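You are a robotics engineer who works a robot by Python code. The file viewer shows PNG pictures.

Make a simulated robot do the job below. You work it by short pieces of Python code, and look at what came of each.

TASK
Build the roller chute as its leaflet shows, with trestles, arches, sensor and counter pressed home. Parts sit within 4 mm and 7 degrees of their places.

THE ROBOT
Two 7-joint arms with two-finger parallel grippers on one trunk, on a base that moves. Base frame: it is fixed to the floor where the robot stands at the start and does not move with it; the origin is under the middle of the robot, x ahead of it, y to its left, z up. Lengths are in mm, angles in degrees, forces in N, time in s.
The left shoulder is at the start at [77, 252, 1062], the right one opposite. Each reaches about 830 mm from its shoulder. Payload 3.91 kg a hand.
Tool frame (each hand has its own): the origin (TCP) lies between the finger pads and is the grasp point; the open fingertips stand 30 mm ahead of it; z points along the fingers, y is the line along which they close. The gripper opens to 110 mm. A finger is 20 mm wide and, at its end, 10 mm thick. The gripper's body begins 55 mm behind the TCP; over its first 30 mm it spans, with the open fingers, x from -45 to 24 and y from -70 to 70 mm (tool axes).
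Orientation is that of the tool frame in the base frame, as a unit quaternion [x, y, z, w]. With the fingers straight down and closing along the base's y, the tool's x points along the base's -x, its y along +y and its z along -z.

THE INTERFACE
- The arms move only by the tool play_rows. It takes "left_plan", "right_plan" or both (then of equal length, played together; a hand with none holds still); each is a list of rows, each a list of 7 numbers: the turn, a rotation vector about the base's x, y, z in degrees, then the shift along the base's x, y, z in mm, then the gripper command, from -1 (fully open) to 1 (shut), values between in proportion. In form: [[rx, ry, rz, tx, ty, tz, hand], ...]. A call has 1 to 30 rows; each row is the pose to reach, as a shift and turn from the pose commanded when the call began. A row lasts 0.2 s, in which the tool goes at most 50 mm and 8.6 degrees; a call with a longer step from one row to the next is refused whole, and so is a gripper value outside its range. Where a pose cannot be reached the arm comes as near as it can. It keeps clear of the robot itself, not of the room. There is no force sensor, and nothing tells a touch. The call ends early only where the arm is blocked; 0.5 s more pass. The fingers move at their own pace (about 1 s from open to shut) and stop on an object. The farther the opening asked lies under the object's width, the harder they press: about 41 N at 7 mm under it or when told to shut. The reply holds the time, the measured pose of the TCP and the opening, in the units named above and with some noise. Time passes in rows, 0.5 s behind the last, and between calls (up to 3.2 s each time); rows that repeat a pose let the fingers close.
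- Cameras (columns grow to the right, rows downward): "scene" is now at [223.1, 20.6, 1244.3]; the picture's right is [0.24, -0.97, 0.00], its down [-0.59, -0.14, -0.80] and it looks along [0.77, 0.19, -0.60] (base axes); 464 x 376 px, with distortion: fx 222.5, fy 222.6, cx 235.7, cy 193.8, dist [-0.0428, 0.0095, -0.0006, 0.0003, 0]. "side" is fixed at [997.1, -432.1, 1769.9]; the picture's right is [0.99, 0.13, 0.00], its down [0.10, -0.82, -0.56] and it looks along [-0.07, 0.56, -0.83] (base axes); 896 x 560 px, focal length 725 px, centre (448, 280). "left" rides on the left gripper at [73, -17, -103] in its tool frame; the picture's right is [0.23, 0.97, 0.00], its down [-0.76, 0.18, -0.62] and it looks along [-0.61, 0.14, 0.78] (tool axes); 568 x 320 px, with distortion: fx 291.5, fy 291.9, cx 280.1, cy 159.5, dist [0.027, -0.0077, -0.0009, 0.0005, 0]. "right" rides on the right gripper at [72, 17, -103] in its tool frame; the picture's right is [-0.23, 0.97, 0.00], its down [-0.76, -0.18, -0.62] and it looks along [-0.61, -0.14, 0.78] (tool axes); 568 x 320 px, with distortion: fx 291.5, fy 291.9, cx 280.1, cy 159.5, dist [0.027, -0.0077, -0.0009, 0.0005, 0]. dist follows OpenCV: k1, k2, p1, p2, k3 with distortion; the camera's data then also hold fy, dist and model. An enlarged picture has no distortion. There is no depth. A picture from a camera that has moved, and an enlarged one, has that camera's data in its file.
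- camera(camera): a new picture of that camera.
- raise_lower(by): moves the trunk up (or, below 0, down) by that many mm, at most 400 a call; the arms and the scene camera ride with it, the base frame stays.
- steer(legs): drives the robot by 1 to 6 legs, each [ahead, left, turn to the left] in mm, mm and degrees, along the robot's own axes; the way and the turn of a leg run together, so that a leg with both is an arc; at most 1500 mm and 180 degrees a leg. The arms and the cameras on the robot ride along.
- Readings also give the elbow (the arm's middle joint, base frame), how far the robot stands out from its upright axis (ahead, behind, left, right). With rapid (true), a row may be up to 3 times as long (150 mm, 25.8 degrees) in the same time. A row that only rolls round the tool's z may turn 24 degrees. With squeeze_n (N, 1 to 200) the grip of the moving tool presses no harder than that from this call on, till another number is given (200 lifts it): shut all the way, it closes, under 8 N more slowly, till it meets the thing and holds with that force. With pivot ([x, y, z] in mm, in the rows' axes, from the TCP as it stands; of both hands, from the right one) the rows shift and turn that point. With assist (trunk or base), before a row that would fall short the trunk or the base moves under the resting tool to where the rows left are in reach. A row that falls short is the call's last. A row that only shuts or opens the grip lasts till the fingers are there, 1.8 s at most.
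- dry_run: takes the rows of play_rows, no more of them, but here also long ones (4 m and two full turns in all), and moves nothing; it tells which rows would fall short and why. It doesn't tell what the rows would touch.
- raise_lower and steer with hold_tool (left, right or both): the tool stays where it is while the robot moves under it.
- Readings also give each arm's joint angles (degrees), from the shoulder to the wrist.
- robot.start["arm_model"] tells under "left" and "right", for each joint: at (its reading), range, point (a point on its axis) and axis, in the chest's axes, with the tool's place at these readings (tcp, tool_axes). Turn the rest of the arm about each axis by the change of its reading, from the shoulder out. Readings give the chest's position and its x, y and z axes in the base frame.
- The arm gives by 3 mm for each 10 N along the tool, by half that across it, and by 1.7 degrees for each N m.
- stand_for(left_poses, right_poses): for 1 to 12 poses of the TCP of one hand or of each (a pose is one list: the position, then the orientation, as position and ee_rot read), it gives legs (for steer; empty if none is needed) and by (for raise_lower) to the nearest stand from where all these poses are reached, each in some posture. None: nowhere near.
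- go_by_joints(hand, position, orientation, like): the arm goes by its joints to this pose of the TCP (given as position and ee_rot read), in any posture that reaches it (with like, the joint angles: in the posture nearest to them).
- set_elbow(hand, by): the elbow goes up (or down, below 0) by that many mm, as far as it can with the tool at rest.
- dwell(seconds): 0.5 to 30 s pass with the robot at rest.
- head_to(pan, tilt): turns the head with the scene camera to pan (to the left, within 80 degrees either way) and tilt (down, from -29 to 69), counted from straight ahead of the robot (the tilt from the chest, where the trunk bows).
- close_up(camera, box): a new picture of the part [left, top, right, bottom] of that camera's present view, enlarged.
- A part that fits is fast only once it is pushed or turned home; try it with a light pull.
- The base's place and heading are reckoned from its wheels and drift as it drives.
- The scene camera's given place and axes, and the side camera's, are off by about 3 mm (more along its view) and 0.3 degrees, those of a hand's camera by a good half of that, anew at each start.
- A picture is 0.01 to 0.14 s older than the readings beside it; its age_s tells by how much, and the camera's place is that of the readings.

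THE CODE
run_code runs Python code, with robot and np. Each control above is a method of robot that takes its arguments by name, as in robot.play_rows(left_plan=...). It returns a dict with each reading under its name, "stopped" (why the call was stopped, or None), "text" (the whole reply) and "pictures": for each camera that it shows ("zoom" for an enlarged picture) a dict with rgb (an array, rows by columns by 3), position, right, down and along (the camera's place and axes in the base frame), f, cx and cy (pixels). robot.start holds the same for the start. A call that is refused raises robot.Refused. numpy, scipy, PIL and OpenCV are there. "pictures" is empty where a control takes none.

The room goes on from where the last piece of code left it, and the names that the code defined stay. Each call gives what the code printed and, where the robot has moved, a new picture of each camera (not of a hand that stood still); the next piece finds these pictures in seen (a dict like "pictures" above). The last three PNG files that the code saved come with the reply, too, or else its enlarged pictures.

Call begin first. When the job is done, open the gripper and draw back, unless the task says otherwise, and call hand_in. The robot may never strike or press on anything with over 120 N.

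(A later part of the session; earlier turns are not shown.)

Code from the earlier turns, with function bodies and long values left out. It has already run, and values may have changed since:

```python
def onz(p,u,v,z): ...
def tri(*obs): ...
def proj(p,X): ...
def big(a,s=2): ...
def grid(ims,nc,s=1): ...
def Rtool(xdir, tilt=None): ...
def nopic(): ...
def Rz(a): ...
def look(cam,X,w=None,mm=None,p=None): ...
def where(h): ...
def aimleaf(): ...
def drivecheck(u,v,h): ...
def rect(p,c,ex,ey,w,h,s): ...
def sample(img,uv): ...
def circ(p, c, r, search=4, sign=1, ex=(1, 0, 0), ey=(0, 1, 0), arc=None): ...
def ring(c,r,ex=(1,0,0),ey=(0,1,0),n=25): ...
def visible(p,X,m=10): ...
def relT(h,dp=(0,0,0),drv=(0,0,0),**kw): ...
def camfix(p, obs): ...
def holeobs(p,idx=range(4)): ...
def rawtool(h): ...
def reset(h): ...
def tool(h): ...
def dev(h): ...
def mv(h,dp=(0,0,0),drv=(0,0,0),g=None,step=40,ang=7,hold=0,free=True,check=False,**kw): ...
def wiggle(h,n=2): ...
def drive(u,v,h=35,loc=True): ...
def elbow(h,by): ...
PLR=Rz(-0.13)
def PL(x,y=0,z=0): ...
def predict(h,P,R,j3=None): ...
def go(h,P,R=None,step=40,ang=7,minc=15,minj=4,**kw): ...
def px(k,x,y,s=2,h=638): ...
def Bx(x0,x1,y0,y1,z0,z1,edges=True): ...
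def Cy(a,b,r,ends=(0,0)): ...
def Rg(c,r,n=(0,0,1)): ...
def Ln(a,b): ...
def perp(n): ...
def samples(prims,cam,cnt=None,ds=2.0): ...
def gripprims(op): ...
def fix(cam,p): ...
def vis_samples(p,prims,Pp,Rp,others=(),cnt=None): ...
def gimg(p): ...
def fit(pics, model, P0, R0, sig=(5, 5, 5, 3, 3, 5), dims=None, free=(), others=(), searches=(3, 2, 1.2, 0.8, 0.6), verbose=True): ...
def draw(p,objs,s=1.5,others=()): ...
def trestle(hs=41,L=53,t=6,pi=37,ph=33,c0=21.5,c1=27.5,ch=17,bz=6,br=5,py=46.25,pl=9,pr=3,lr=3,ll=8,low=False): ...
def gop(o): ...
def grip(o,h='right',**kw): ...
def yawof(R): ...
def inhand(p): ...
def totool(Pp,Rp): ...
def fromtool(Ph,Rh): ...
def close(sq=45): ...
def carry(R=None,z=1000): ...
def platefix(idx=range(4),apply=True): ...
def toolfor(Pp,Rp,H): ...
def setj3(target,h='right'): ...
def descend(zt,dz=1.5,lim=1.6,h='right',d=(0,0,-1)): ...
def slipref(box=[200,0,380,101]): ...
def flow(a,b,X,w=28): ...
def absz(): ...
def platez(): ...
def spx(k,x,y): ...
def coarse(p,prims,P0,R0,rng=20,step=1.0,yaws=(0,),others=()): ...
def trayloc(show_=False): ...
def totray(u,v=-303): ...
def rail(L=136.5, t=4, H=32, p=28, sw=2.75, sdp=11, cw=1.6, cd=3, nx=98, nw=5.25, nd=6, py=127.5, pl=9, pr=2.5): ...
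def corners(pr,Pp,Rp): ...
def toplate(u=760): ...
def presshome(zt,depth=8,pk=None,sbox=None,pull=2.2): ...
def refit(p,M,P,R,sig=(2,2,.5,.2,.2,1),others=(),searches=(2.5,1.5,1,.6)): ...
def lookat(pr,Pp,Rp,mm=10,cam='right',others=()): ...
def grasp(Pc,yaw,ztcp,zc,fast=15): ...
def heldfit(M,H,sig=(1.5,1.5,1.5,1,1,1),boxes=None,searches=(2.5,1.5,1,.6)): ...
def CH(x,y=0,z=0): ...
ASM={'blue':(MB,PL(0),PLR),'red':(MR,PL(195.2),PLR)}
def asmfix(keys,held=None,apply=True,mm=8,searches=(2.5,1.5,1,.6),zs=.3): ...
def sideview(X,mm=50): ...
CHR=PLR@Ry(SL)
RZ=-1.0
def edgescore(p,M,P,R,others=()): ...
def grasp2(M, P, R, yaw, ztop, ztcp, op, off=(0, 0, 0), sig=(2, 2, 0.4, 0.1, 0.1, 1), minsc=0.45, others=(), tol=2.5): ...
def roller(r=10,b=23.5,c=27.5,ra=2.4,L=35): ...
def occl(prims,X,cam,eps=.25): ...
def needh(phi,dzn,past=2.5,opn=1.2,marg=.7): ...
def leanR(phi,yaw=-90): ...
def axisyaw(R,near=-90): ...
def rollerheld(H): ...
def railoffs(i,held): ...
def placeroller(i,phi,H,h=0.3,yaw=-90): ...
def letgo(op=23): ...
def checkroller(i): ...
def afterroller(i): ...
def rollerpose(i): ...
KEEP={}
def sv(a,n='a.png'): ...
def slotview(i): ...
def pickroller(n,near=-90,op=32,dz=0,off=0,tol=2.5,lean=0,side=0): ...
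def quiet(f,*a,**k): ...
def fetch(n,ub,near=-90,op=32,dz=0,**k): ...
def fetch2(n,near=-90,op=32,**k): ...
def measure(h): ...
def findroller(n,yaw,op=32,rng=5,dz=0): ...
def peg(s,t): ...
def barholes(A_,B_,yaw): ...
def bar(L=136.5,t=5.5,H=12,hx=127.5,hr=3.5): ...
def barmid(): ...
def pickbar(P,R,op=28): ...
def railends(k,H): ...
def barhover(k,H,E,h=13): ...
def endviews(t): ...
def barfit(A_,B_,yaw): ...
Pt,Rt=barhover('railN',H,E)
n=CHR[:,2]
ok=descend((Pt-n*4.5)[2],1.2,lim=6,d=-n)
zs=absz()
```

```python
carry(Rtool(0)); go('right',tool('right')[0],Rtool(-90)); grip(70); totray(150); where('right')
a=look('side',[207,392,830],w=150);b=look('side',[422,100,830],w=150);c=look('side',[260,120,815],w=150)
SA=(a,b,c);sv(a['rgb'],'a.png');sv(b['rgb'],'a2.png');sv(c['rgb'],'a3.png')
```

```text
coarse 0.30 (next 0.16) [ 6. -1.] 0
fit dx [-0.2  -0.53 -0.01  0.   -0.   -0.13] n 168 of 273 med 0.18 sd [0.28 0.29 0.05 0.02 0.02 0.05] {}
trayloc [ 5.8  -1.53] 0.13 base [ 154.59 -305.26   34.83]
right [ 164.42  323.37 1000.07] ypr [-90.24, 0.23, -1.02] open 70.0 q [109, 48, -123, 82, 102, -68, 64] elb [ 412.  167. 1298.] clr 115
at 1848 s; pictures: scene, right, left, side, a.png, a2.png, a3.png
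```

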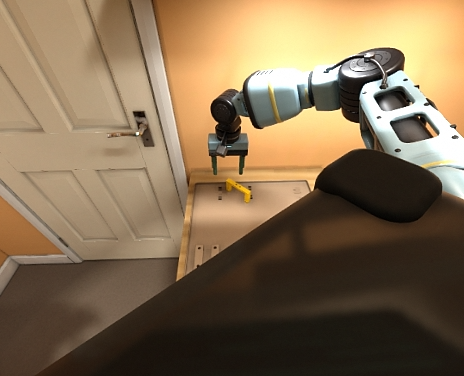

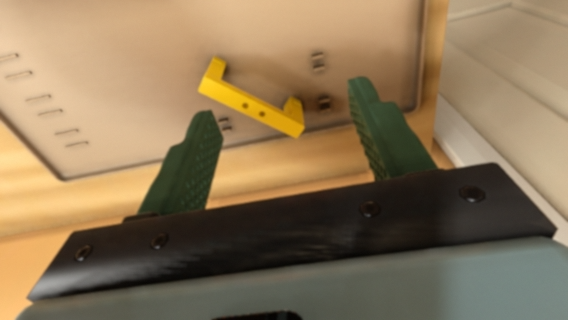

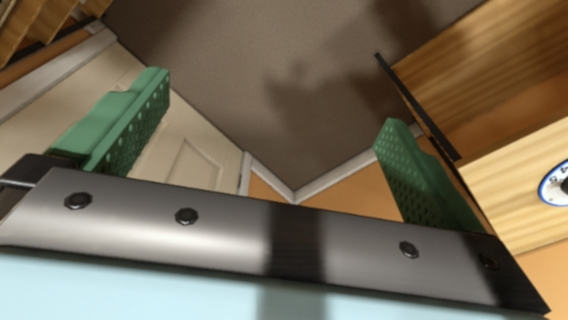

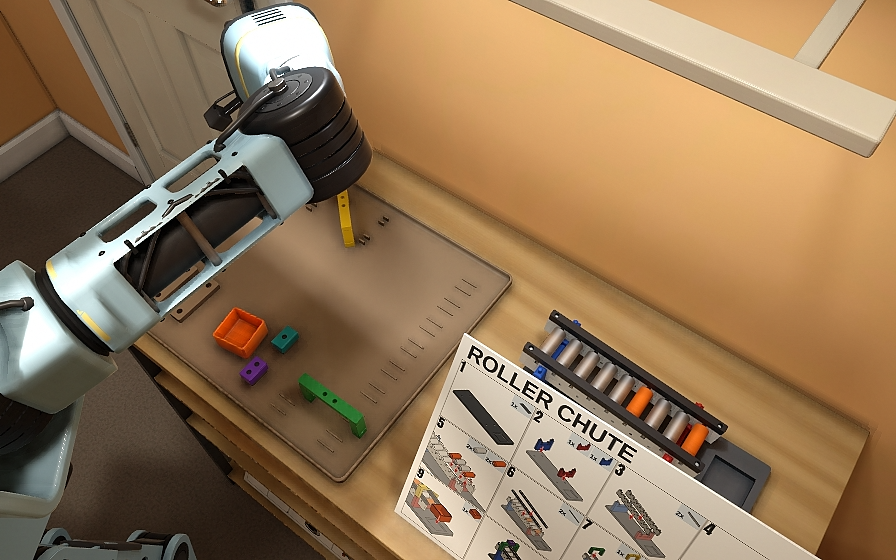

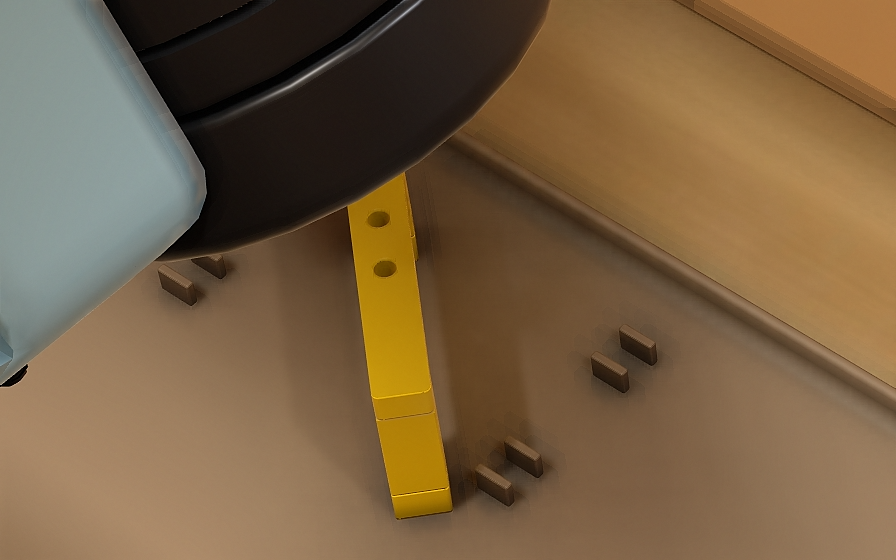

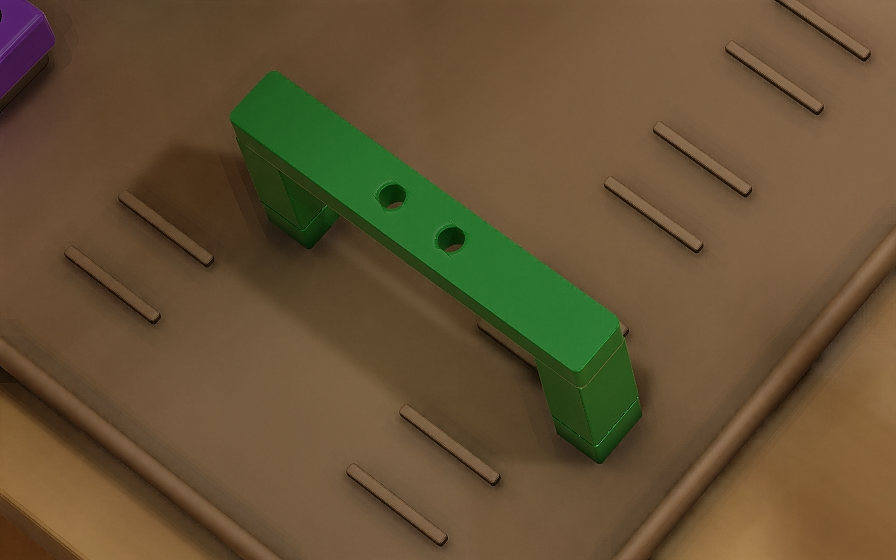

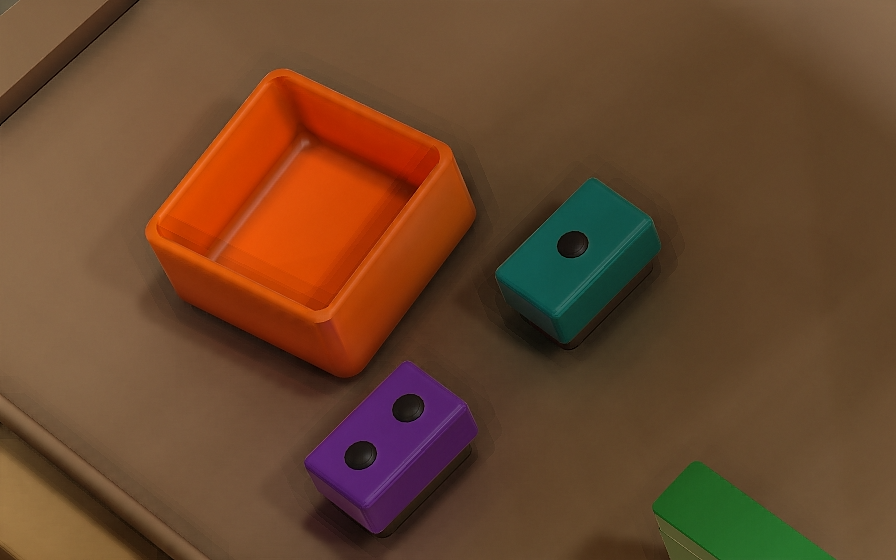

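```python
XY=np.array([207,392,830.])
v1=look('right',XY,w=160)
Rt=Rtool(-123);P=np.r_[XY[:2],930]-Rt@[-25,0,0]
print(predict('right',P,Rt))
go('right',P+[0,0,30],Rt);go('right',P,Rt);wiggle('right',2);grip(108)
v2=look('right',XY,w=230)
sv(big(v1['rgb'],2) if False else v1['rgb'],'a.png');sv(v2['rgb'],'a2.png');nopic()
```

```text
(array([  97.97,   44.44, -122.7 ,   64.17,  106.15,  -62.55,   83.16]), np.float64(133.04429362724568), np.float64(24.299999999999997), np.float64(2.87266866916529e-13))
large innovation [1.51 0.08 7.34]
at 1865 s; pictures: scene, right, side, a.png, a2.png, n.png
```

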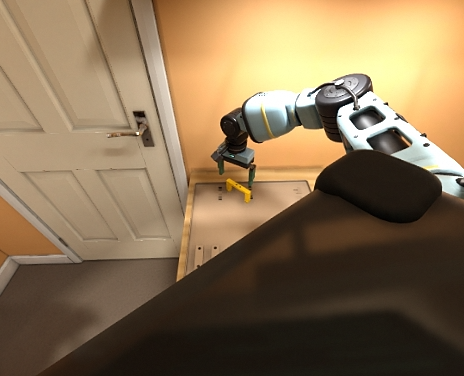

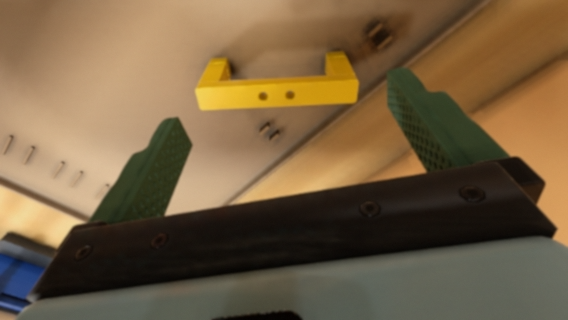

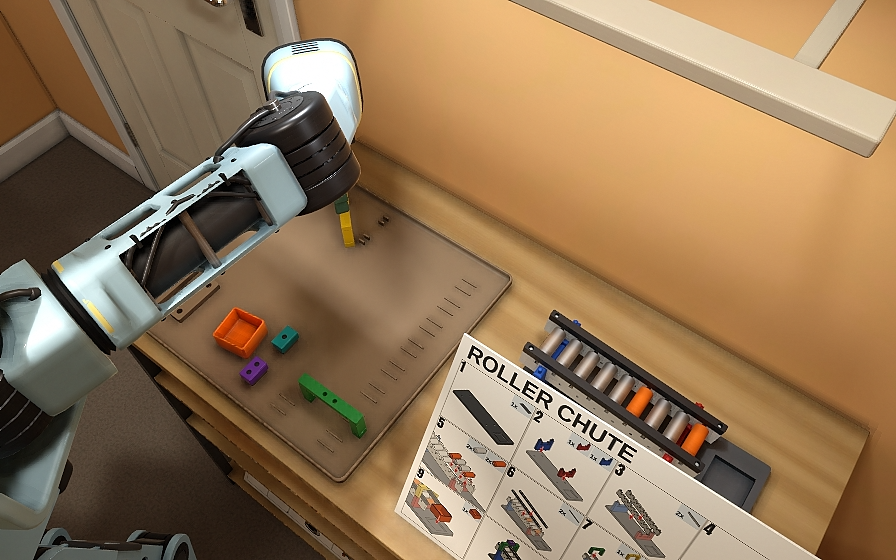

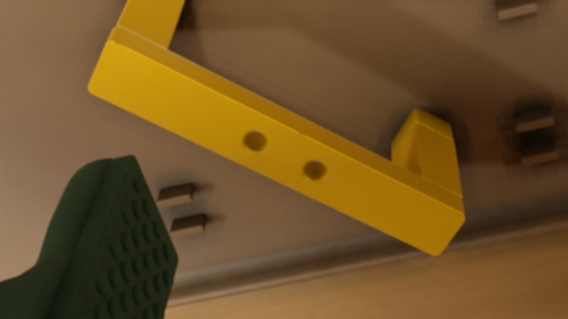

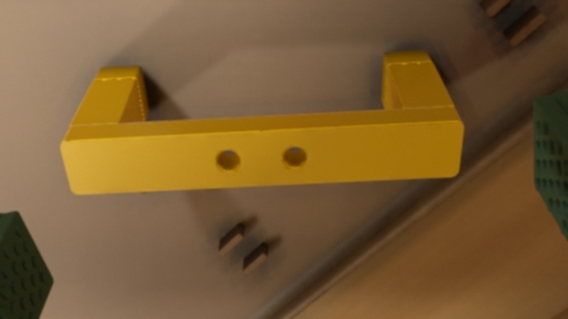

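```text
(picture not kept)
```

```python
def T2(a,b): return tri([v1,v2],[a,b])
try:
    for a,b in [((255,141),(228,159)),((314,170),(294,156)),((88,90),(73,194)),((440,256),(458,177)),((464,214),(463,121)),((112,41),(62,141)),((451,126),(427,52)),((417,109),(386,53))]:
        print(T2(a,b))
except Exception as e: print(e)
```

```text
not enough values to unpack (expected 3, got 2)
at 1865 s; pictures: none, as the robot has not moved
```

```python
for a,b in [((255,141),(228,159)),((314,170),(294,156)),((88,90),(73,194)),((440,256),(458,177)),((464,214),(463,121)),((112,41),(62,141)),((451,126),(427,52)),((417,109),(386,53))]:
    print(tri((v1,*a),(v2,*b)))
for uv in [(101,68),(139,67),(386,53),(427,52)]: print(onz(v2,*uv,803.5))
```

```text
(array([207.  , 370.33, 858.93]), [0.5, 0.5])
(array([194.08, 382.35, 859.37]), [0.5, 0.5])
(array([244.04, 346.09, 859.28]), [0.8, 0.8])
(array([166.47, 415.46, 864.51]), [1.1, 1.1])
(array([157.53, 409.45, 854.26]), [0.7, 0.7])
(array([232.99, 335.24, 859.11]), [0.6, 0.6])
(array([157.53, 408.76, 801.79]), [0.9, 0.9])
(array([166.59, 398.41, 805.1 ]), [0.6, 0.6])
[234.1  336.23 803.5 ]
[225.36 344.93 803.5 ]
[167.38 399.32 803.5 ]
[158.15 408.55 803.5 ]
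at 1865 s; pictures: none, as the robot has not moved
```

```python
def arch(L=52.7,t=7,Ht=55.7,hb=9,li=39.5,hx=9,hr=3.3):
    o=[Bx(-L,L,-t,t,Ht-hb,Ht)]+[Bx(s*li,s*L,-t,t,0,Ht-hb) for s in(1,-1)]+[Rg((s*hx,0,Ht),hr) for s in(1,-1)]
    return o
PY=np.array([200.5,376.3,803.5]);RY=Rz(-43)
vs=[v2]
Rt=Rtool(-133);P=np.r_[PY[:2],905]-Rt@[-32,0,0];print(predict('right',P,Rt));go('right',P+[0,0,25],Rt);go('right',P,Rt);wiggle('right',2);vs.append(lookat(arch(),PY,RY,8))
Rt=Rtool(-43);P=np.r_[PY[:2],915]-Rt@[0,0,0];print(predict('right',P,Rt));mv('right',[0,0,30]);go('right',P+[0,0,25],Rt);go('right',P,Rt);wiggle('right',2);vs.append(lookat(arch(),PY,RY,8))
P=np.r_[PY[:2],915]-Rt@[0,-30,0];go('right',P,Rt);wiggle('right',2);vs.append(lookat(arch(),PY,RY,8))
PY,RY,DA=fit(vs,arch,PY,RY,sig=(2,2,.3,.1,.1,2),dims=dict(L=52.7,t=7,Ht=55.7,hb=9,li=39.5,hx=9,hr=3.3),free=['L','t','Ht','hb','li','hx','hr'])
print(PY,yawof(RY))
sv(grid([draw(q,[(arch(**DA),PY,RY)],1) for q in vs],2),'a.png');nopic()
```

```text
(array([  96.02,   43.37, -122.7 ,   66.71,  104.09,  -59.85,   97.37]), np.float64(164.6772402216778), np.float64(24.299999999999457), np.float64(6.163039637317873e-13))
(array([  95.1 ,   44.54, -120.4 ,   61.62,  105.26,  -62.34,    1.3 ]), np.float64(167.3272340065618), np.float64(26.60000000000001), np.float64(1.2336164650374708e-11))
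fit dx [-0.33  1.62  0.24  0.09  0.12 -0.13] n 958 of 1170 med 0.11 sd [0.04 0.06 0.19 0.07 0.06 0.03] {'L': 52.32, 't': 7.99, 'Ht': 53.98, 'hb': 8.42, 'li': 39.36, 'hx': 8.72, 'hr': 2.83}
[201.36 377.71 803.74] -43.13397470978038
at 1888 s; pictures: scene, right, side, a.png, n.png
```

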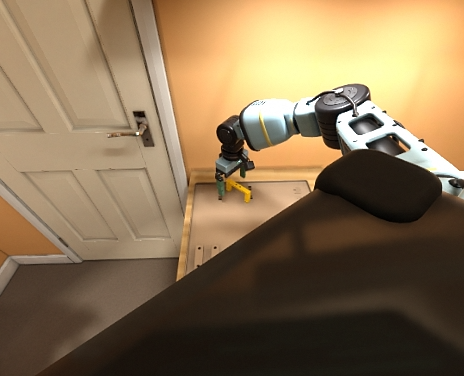

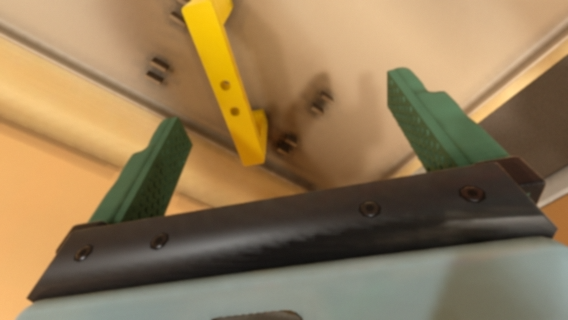

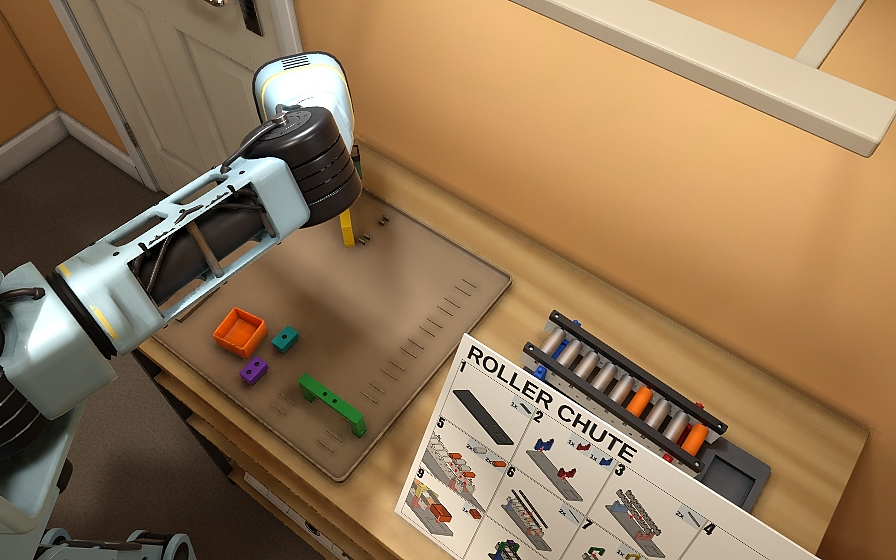

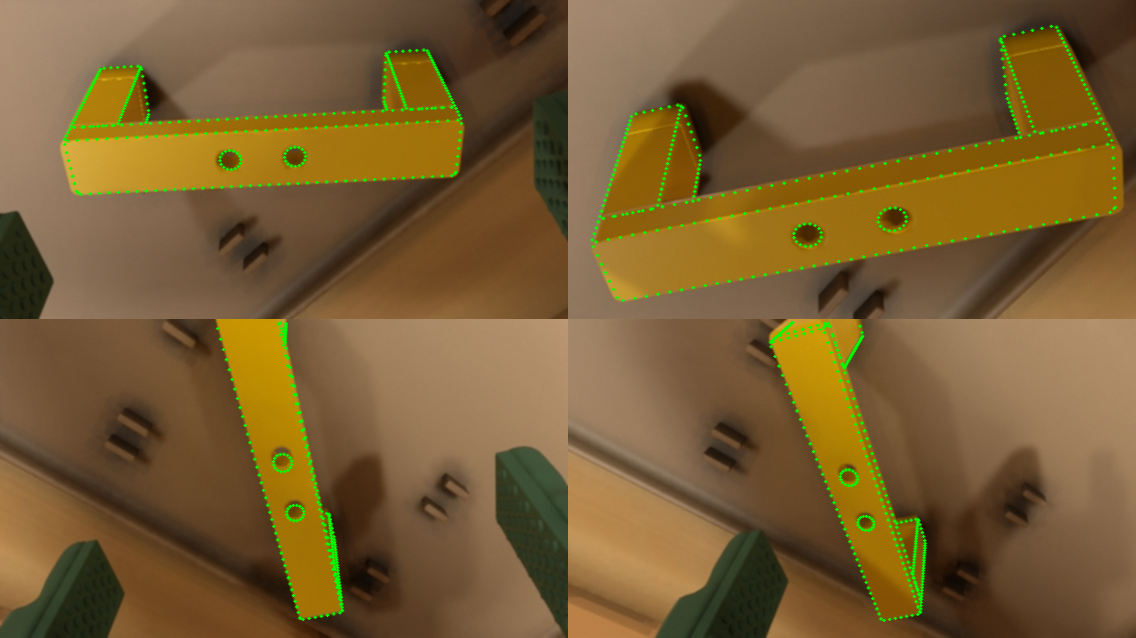

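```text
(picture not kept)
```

```python
best=[]
for Ht0,z0 in[(56,803.5),(57.5,803.5),(59,803.5)]:
    P_,R_,D_=fit(vs,arch,np.r_[PY[:2],z0],Rz(-43.1),sig=(2,2,1,.05,.05,2),dims=dict(L=52.7,t=8,Ht=Ht0,hb=9,li=39.5,hx=9,hr=3.3),free=['L','t','Ht','hb','li','hx','hr'],searches=(2,2,1.5,1.2,.8,.6))
    print(P_,yawof(R_),[round(edgescore(q,arch(**D_),P_,R_),2) for q in vs]);best.append((P_,R_,D_))
P_,R_,D_=best[1]
sv(grid([draw(q,[(arch(**D_),P_,R_)],1) for q in vs],2),'a.png');sv(grid([q['rgb'] for q in vs],2),'a2.png')
```

```text
fit dx [ 0.   -0.08  0.68  0.01  0.04 -0.08] n 939 of 1172 med 0.10 sd [0.04 0.05 0.21 0.04 0.04 0.03] {'L': 52.26, 't': 8.0, 'Ht': 53.56, 'hb': 8.39, 'li': 39.32, 'hx': 8.82, 'hr': 2.86}
[201.3  377.65 804.18] -43.18133561619388 [0.95, 0.95, 0.97, 0.87]
fit dx [ 0.   -0.08  0.64  0.01  0.04 -0.09] n 940 of 1172 med 0.10 sd [0.04 0.05 0.21 0.04 0.04 0.03] {'L': 52.26, 't': 8.0, 'Ht': 53.59, 'hb': 8.38, 'li': 39.32, 'hx': 8.81, 'hr': 2.86}
[201.3  377.65 804.14] -43.187825249018985 [0.96, 0.95, 0.97, 0.87]
fit dx [ 0.01 -0.07  0.6   0.01  0.04 -0.08] n 946 of 1172 med 0.10 sd [0.04 0.05 0.21 0.04 0.04 0.03] {'L': 52.28, 't': 8.01, 'Ht': 53.62, 'hb': 8.38, 'li': 39.32, 'hx': 8.83, 'hr': 2.88}
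[201.31 377.65 804.1 ] -43.184301515258085 [0.96, 0.95, 0.97, 0.87]
at 1888 s; pictures: a.png, a2.png
```

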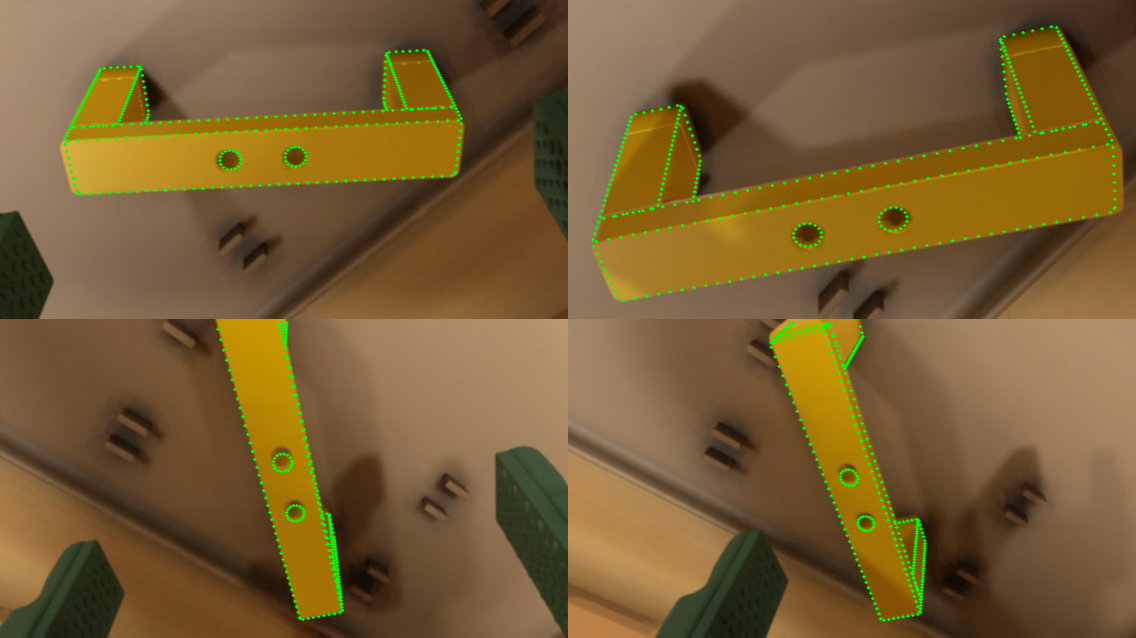

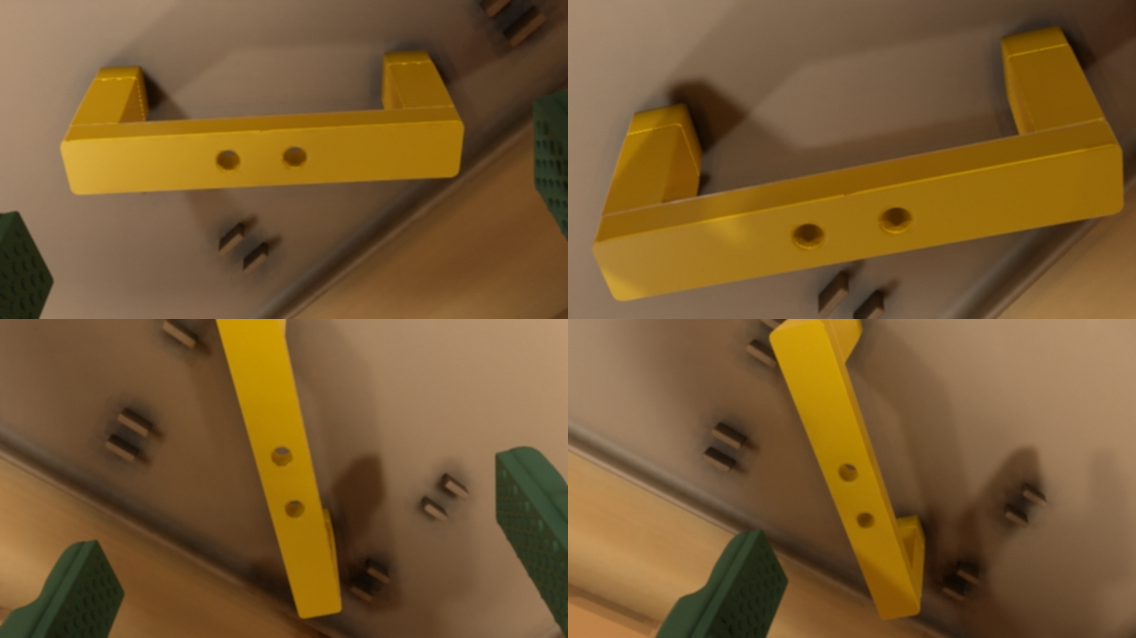

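```python
P_,R_,D_=fit(vs[1:],arch,np.r_[PY[:2],804],Rz(-43.1),sig=(2,2,1,.05,.05,2),dims=dict(L=53,t=8,Ht=54,hb=8.5,li=39.5,hx=9,hr=3),free=['L','t','Ht','hb','li','hx','hr'],searches=(3,2,1.5,1.2,.8,.6))
print(P_,yawof(R_))
o=[]
for q in vs:
    Pq,Rq,_=fit([q],arch(L=53,t=8,Ht=54,hb=8.5,li=39.5,hx=9,hr=3),P_,R_,sig=(2,2,3,.05,.05,1),searches=(3,2,1.2,.8,.6));print(Pq,yawof(Rq));o.append(draw(q,[(arch(L=53,t=8,Ht=54,hb=8.5,li=39.5,hx=9,hr=3),Pq,Rq)],1))
sv(grid([draw(q,[(arch(**D_),P_,R_)],1) for q in vs],2),'a.png');sv(grid(o,2),'a2.png')
```

```text
fit dx [ 0.51 -0.2   0.31 -0.02 -0.   -0.19] n 664 of 829 med 0.08 sd [0.05 0.05 0.23 0.04 0.04 0.04] {'L': 53.14, 't': 7.99, 'Ht': 53.54, 'hb': 8.49, 'li': 39.83, 'hx': 7.93, 'hr': 2.96}
[201.59 377.22 804.31] -43.29126610715574
fit dx [-0.18  1.21 -2.74  0.01  0.    0.1 ] n 283 of 316 med 0.12 sd [0.05 0.09 0.2  0.05 0.05 0.06] {}
[202.28 378.22 801.57] -43.188479099633476
fit dx [-0.76  1.44 -2.59 -0.    0.01  0.03] n 294 of 325 med 0.12 sd [0.05 0.1  0.17 0.05 0.05 0.07] {}
[202.02 378.79 801.72] -43.257557103404956
fit dx [ 2.12 -0.24  1.33 -0.01  0.01 -0.01] n 204 of 223 med 0.10 sd [0.27 0.07 0.5  0.05 0.05 0.07] {}
[202.97 375.59 805.64] -43.29977918925618
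fit dx [-0.03  0.34 -2.49 -0.01 -0.01  0.24] n 247 of 282 med 0.11 sd [0.11 0.08 0.26 0.05 0.05 0.06] {}
[201.8  377.49 801.82] -43.052286000010135
at 1888 s; pictures: a.png, a2.png
```

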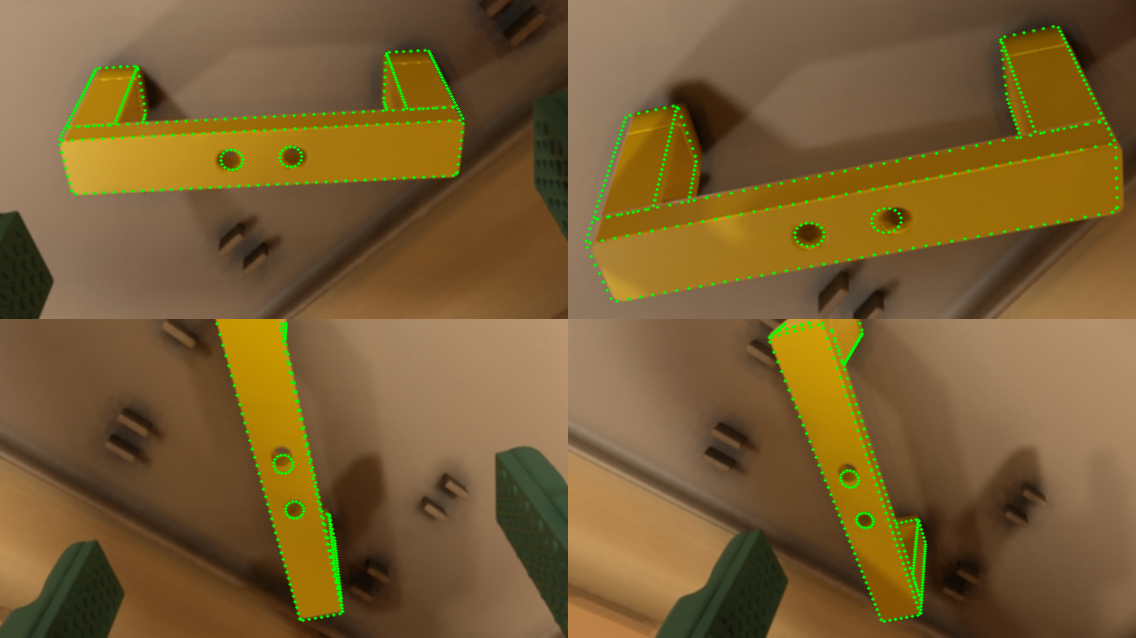

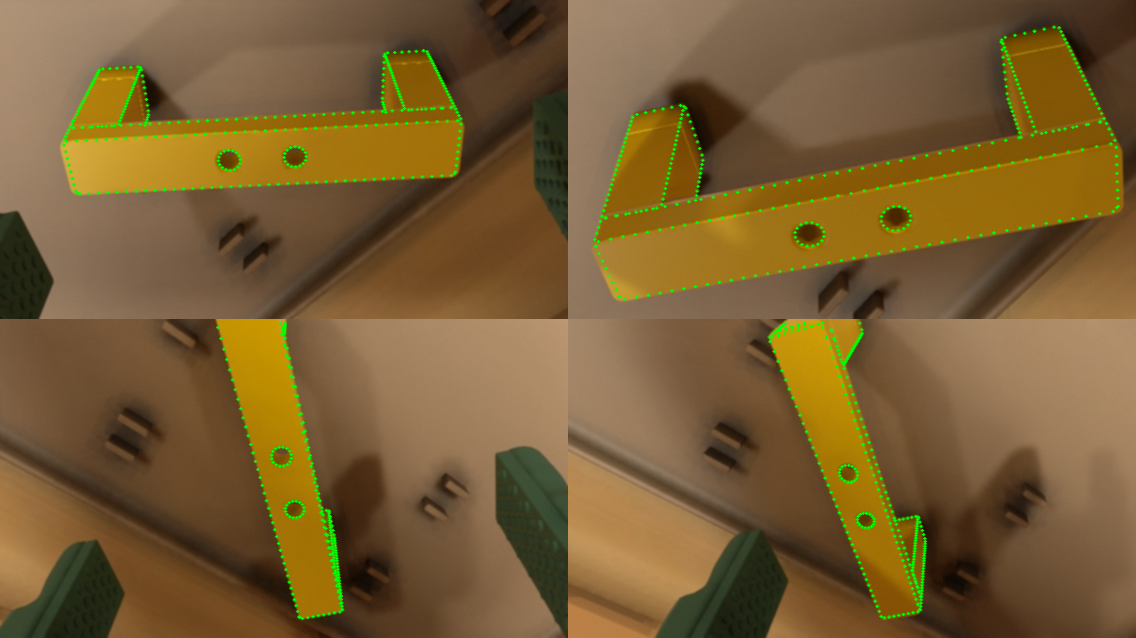

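```python
def arch(L=53,t=8,Ht=55.7,hb=9,li=39.5,lo=52.5,t2=8,hx=9,hr=3.3):
    return [Bx(-L,L,-t,t,Ht-hb,Ht)]+[Bx(s*li,s*lo,-t2,t2,0,Ht-hb) for s in(1,-1)]+[Rg((s*hx,0,Ht),hr) for s in(1,-1)]
def holepx(q,P,R,Ht=55.7):
    out=[]
    for s in(1,-1):
        Pq,_,D=fit([q],lambda r:[Rg((0,0,0),r)],P+R@[s*9,0,Ht],R,sig=(2,2,.01,.01,.01,.01),dims=dict(r=3.2),free=['r'],searches=(2,1.5,1,.6),verbose=False);out.append(proj(q,Pq)[0])
    return out
PY=np.array([201.5,377,803.5]);RY=Rz(-43.2)
hp=[holepx(q,PY,RY) for q in vs];print(np.round(hp,1).tolist())
for j in(0,1):
    print(tri(*[(q,*h[j]) for q,h in zip(vs,hp)]),tri(*[(q,*h[j]) for q,h in list(zip(vs,hp))[1:]]))
D0=dict(L=53,t=8,Ht=55.7,hb=9,li=39.5,lo=52.5,t2=8,hx=9,hr=3.3)
for V in(vs[1:2],vs):
    P_,R_,D_=fit(V,arch,PY,RY,sig=(2,2,.1,.05,.05,2),dims=D0,free=list(D0),searches=(1.5,1.2,.8,.6));print(P_,yawof(R_))
sv(grid([draw(q,[(arch(**D_),P_,R_)],1) for q in vs],2),'a.png')
```

```text
[[[227.6, 160.3], [293.9, 157.9]], [[239.8, 237.4], [327.0, 221.6]], [[281.2, 141.9], [294.4, 189.8]], [[279.7, 153.6], [297.2, 201.2]]]
(array([208.45, 371.45, 857.15]), [0.1, 0.8, 0.3, 0.9]) (array([208.42, 371.51, 857.03]), [0.8, 0.3, 0.9])
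(array([195.53, 383.74, 856.83]), [0.3, 1.0, 0.8, 0.5]) (array([195.46, 383.7 , 856.69]), [1.1, 0.7, 0.4])
fit dx [-1.07  0.52 -0.    0.01  0.01 -0.1 ] n 301 of 323 med 0.06 sd [0.05 0.17 0.1  0.05 0.05 0.07] {'L': 53.51, 't': 8.06, 'Ht': 54.05, 'hb': 8.54, 'li': 38.95, 'lo': 52.43, 't2': 7.92, 'hx': 9.02, 'hr': 2.93}
[201.08 378.11 803.5 ] -43.295887584714634
fit dx [-0.53  0.29  0.04  0.02  0.06  0.05] n 949 of 1147 med 0.11 sd [0.04 0.05 0.09 0.05 0.04 0.03] {'L': 53.46, 't': 8.0, 'Ht': 54.31, 'hb': 8.46, 'li': 39.37, 'lo': 52.38, 't2': 7.85, 'hx': 8.91, 'hr': 2.92}
[201.31 377.57 803.54] -43.14727831909844
at 1888 s; pictures: a.png
```

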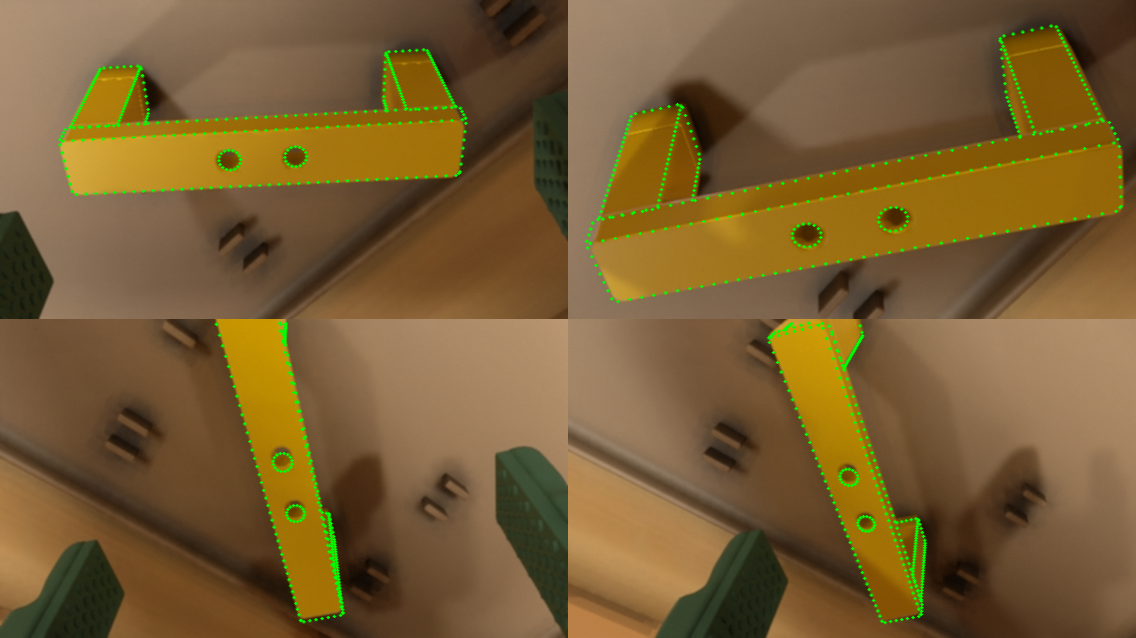

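```python
DA=dict(L=53.5,t=8,Ht=54,hb=8.5,li=39.2,lo=52.5,t2=7.9,hx=9,hr=2.95);MAR=arch(**DA)
PY=np.array([201.9,377.2,803.5]);RY=Rz(-43.2)
Pn,Rn=grasp2(MAR,PY,RY,-43.2,857.5,869,36,off=(4,0,0),sig=(2,2,.2,.05,.05,.6))
where('right');print(dev('right'))
p=lookat(MAR,Pn,Rn,5);P2,R2=refit(p,MAR,Pn,Rn,sig=(2,2,.2,.05,.05,.6),searches=(2,1.2,.8,.6));print(totool(P2,R2))
sv(grid([KEEP['g.png'] if isinstance(KEEP.get('g.png'),np.ndarray) else p['rgb'],draw(p,[(MAR,P2,R2)],1)],2),'a.png')
```

```text
fit dx [ 0.79 -0.23 -0.07 -0.03  0.    0.35] n 251 of 265 med 0.19 sd [0.11 0.05 0.17 0.05 0.05 0.06] {}
[202.31 376.49 803.43] yaw -42.85
hover check shift [ 0.41 -0.71 -0.07] score 0.99
4.4:(-0.2 -1.0 -0.5|0.0 -0.1) 2.0:(-0.8 -0.4 0.7|0.1 -0.1) 0.0:(-0.8 -0.4 0.2|-0.0 -0.2)
7.5:(-0.9 0.0 -0.6|0.1 -0.1) 1.5:(0.3 0.0 0.0|0.0 -0.2) 0.0:(-0.0 1.5 -0.6|0.0 -0.1)
right [205.58 374.17 869.  ] ypr [-42.87, -0.02, 0.04] open 36.0 q [87, 43, -115, 57, 102, -60, 0] elb [ 381.  169. 1206.] clr 175
(array([-0.03,  1.5 , -0.64]), array([ 0.04, -0.09, -0.02]))
fit dx [ 1.02 -0.91  0.05 -0.03 -0.   -0.31] n 212 of 248 med 0.14 sd [0.11 0.05 0.16 0.05 0.05 0.06] {}
[202.44 375.13 803.48] yaw -43.16
(array([-2.98,  1.49, 65.51]), array([[ 1.  ,  0.01,  0.  ],
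       [ 0.01, -1.  , -0.  ],
       [ 0.  ,  0.  , -1.  ]]))
at 1899 s; pictures: scene, right, side, a.png
```

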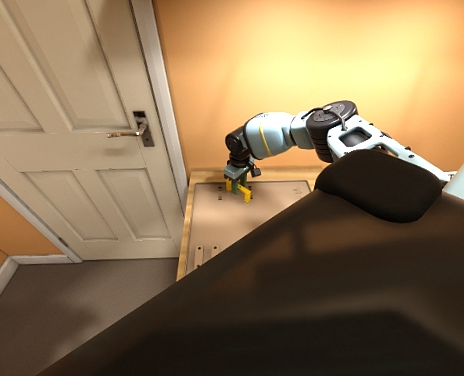

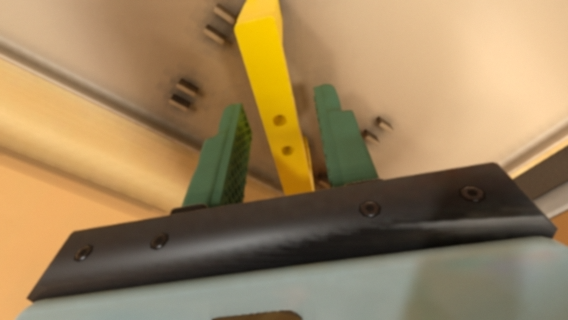

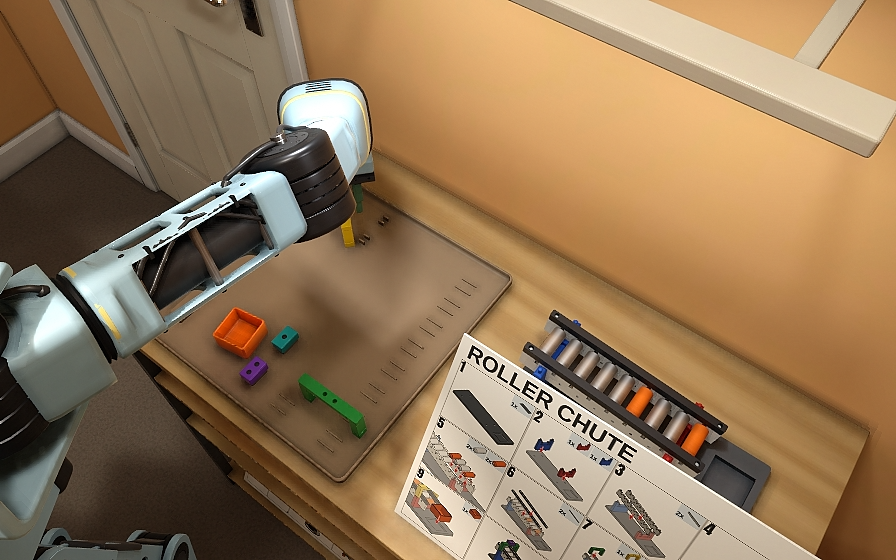

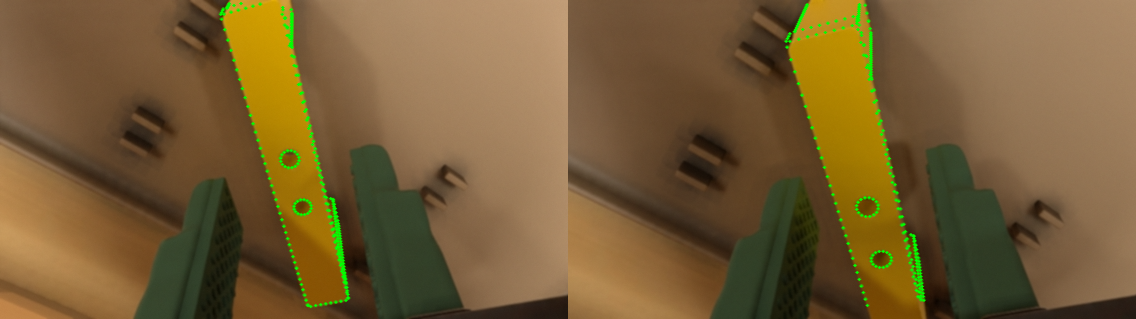

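```python
H=totool(P2,R2);close(20);close(200);H=(np.array([H[0][0],.7,H[0][2]]),H[1])
mv('right',[0,0,8],step=3);mv('right',[0,0,70],step=20)
ABX=[[200,0,380,101],[200,85,380,186]]
H,ph=heldfit(MAR,H,sig=(1.5,1,.5,.5,.3,.5),boxes=ABX,searches=(2,1.2,.8,.6))
sv(grid([draw(q,[(MAR,*H)],1) for q in ph]+[q['rgb'] for q in ph],2),'a.png');where('right')
```

```text
closed: opening 15.2 dev [ 0.08  1.54 -0.64] [ 0.04 -0.09 -0.03]
closed: opening 14.6 dev [ 0.08  1.54 -0.64] [ 0.04 -0.09 -0.03]
held before [-2.98  0.7  65.51]
fit dx [-0.01 -0.3  -0.05 -0.12 -0.22  0.2 ] n 161 of 174 med 0.10 sd [0.21 0.17 0.25 0.17 0.2  0.13] {}
held [-2.99  1.   65.57] [[1.0, 0.0017, -0.0035], [0.0017, -1.0, -0.0035], [-0.0035, 0.0035, -1.0]]
right [206.29 373.95 946.73] ypr [-42.88, -0.05, 0.12] open 14.6 q [96, 48, -115, 66, 101, -67, 4] elb [ 407.  170. 1250.] clr 159
at 1907 s; pictures: scene, right, side, a.png
```

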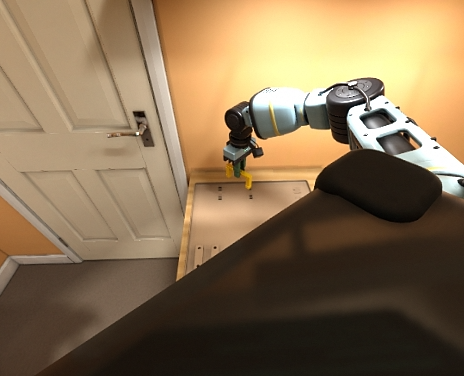

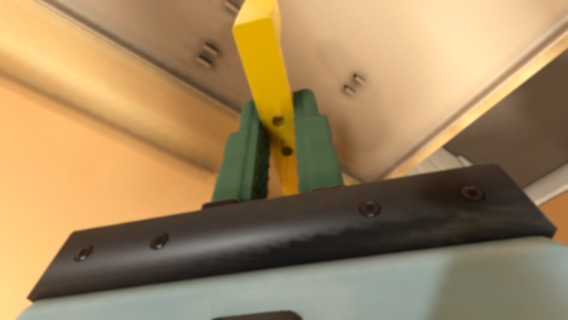

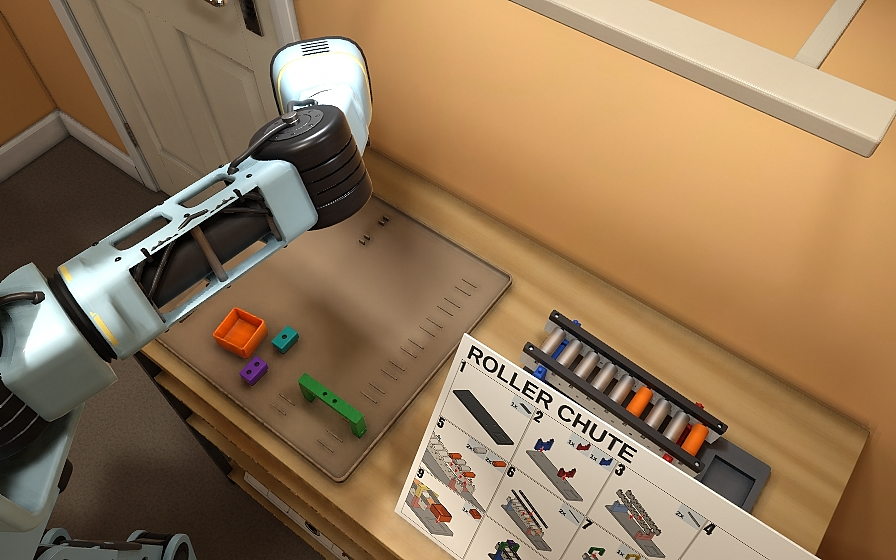

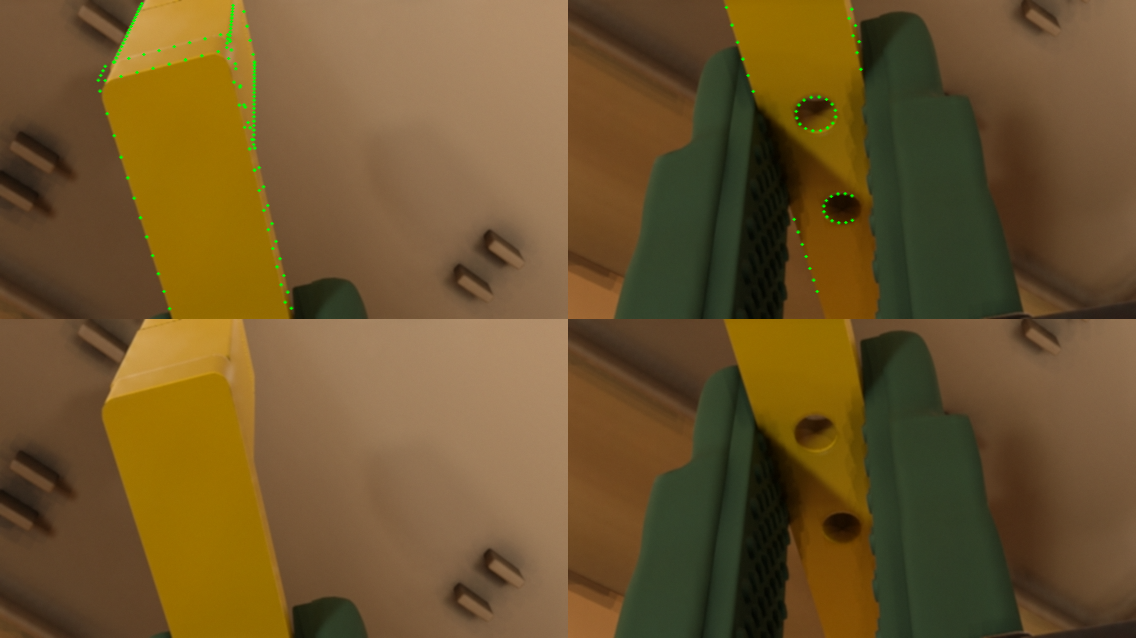

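```python
carry(Rtool(-90)); toplate(790); where('right')
RA=PLR@Rz(-90)
PAY=PL(195.2,0,53.7);print(PAY,ASM['red'][1],yawof(ASM['red'][2]),ASM['blue'][1])
Pt,Rt=toolfor(PAY,RA,H);print(Pt,yawof(Rt))
for dz in (60,30,0): print(predict('right',Pt+[0,0,dz],Rt))
```

```text
loc 127 [7.83, 1.25, 0.01, -0.0, 0.0, 0.69] px 0.07 base [ 784.99 -296.4    35.13]
right [800.98 341.74 999.34] ypr [-89.85, 0.09, -0.57] open 14.6 q [106, 49, -118, 79, 101, -70, 61] elb [1044.  175. 1287.] clr 121
[828.4  334.66 865.6 ] [828.4  334.66 811.9 ] -0.13 [633.2 335.1 811.9]
[829.17 331.44 931.16] -90.03394667514846
(array([ 105.7 ,   53.63, -118.4 ,   83.82,   97.85,  -69.99,   62.48]), np.float64(37.4508416235802), np.float64(28.599999999999994), np.float64(3.3146758960282683e-13))
(array([ 101.98,   52.65, -118.4 ,   82.14,   96.79,  -66.85,   62.32]), np.float64(40.98794594661726), np.float64(28.599999999999994), np.float64(4.2219043725748734e-13))
(array([  98.24,   51.37, -118.4 ,   79.92,   96.01,  -63.73,   61.94]), np.float64(36.110059192789734), np.float64(28.599999999999994), np.float64(5.156793472955488e-13))
at 1920 s; pictures: scene, right, left, side, 4719_zoom.png
```

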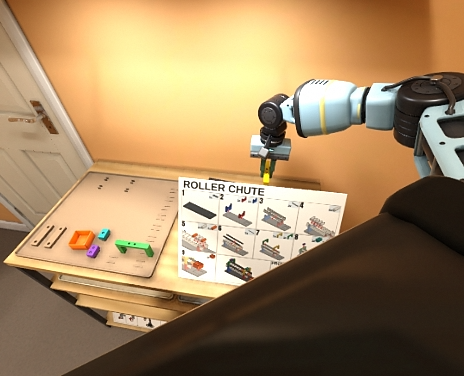

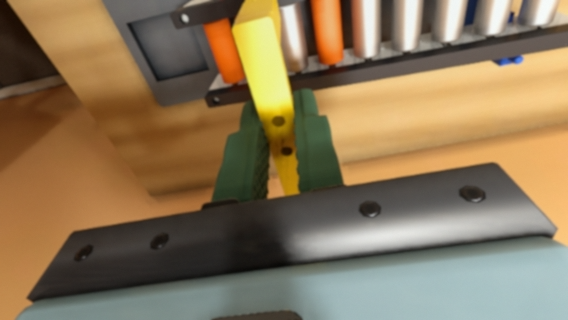

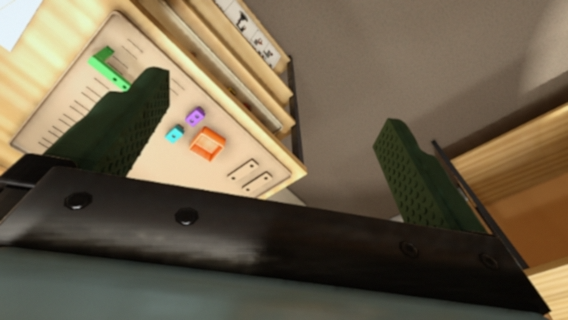

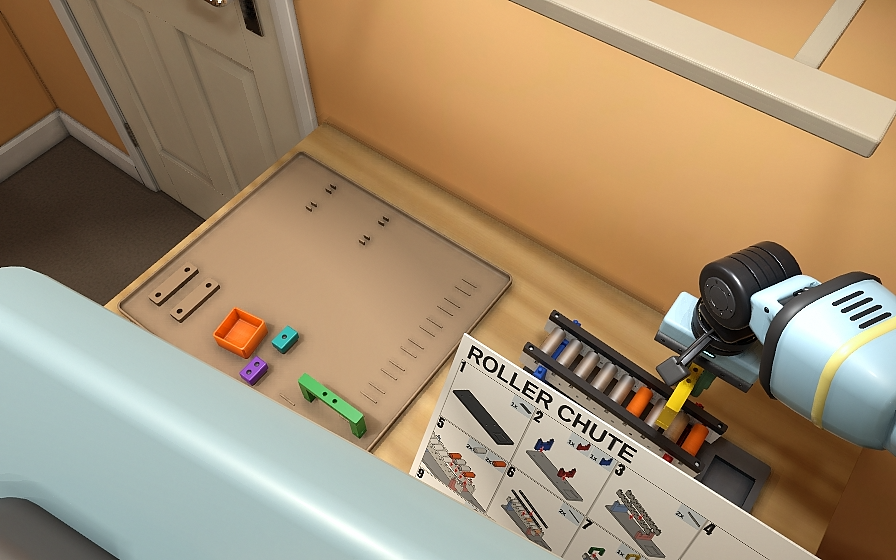

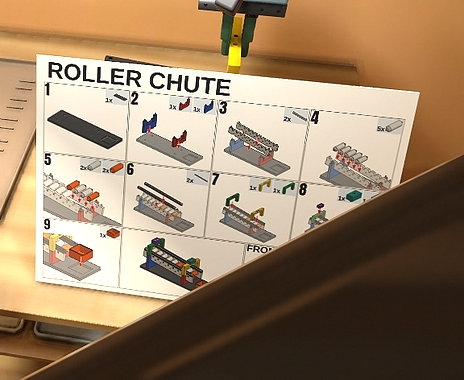

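```python
def pegviews(key,H,M,du=24,dz=30,v=325):
    Mt,Pp,Rp=ASM[key];zt=53.7 if key=='red' else 75.2
    Pt,Rt=toolfor(Pp+[0,0,zt],RA,H);P=np.array([Pt[0]+du,v,Pt[2]+dz])
    go('right',np.r_[P[:2],max(P[2]+20,tool('right')[0][2])],Rt);setj3(-128);go('right',P+[0,0,8],Rt,step=15);go('right',P,Rt,step=5);wiggle('right',2)
    oth=[v_ for kk,v_ in ASM.items() if kk!=key]+[(M,*fromtool(*H))];ims=[];res=[]
    for s_ in(-1,1):
        q=look('right',Pp+Rp@[0,s_*46,zt+2],w=100);ims.append(q)
    return ims,oth
ims,oth=pegviews('red',H,MAR)
where('right')
sv(grid([draw(q,[ASM['red']],1,oth) for q in ims]+[q['rgb'] for q in ims],2),'a.png');nopic()
```

```text
large innovation [-0.86  0.89  7.9 ]
right [853.69 325.71 961.26] ypr [-90.19, 0.04, 0.15] open 14.6 q [106, 56, -124, 86, 98, -65, 62] elb [1085.  168. 1279.] clr 89
at 1938 s; pictures: scene, right, side, a.png, n.png
```

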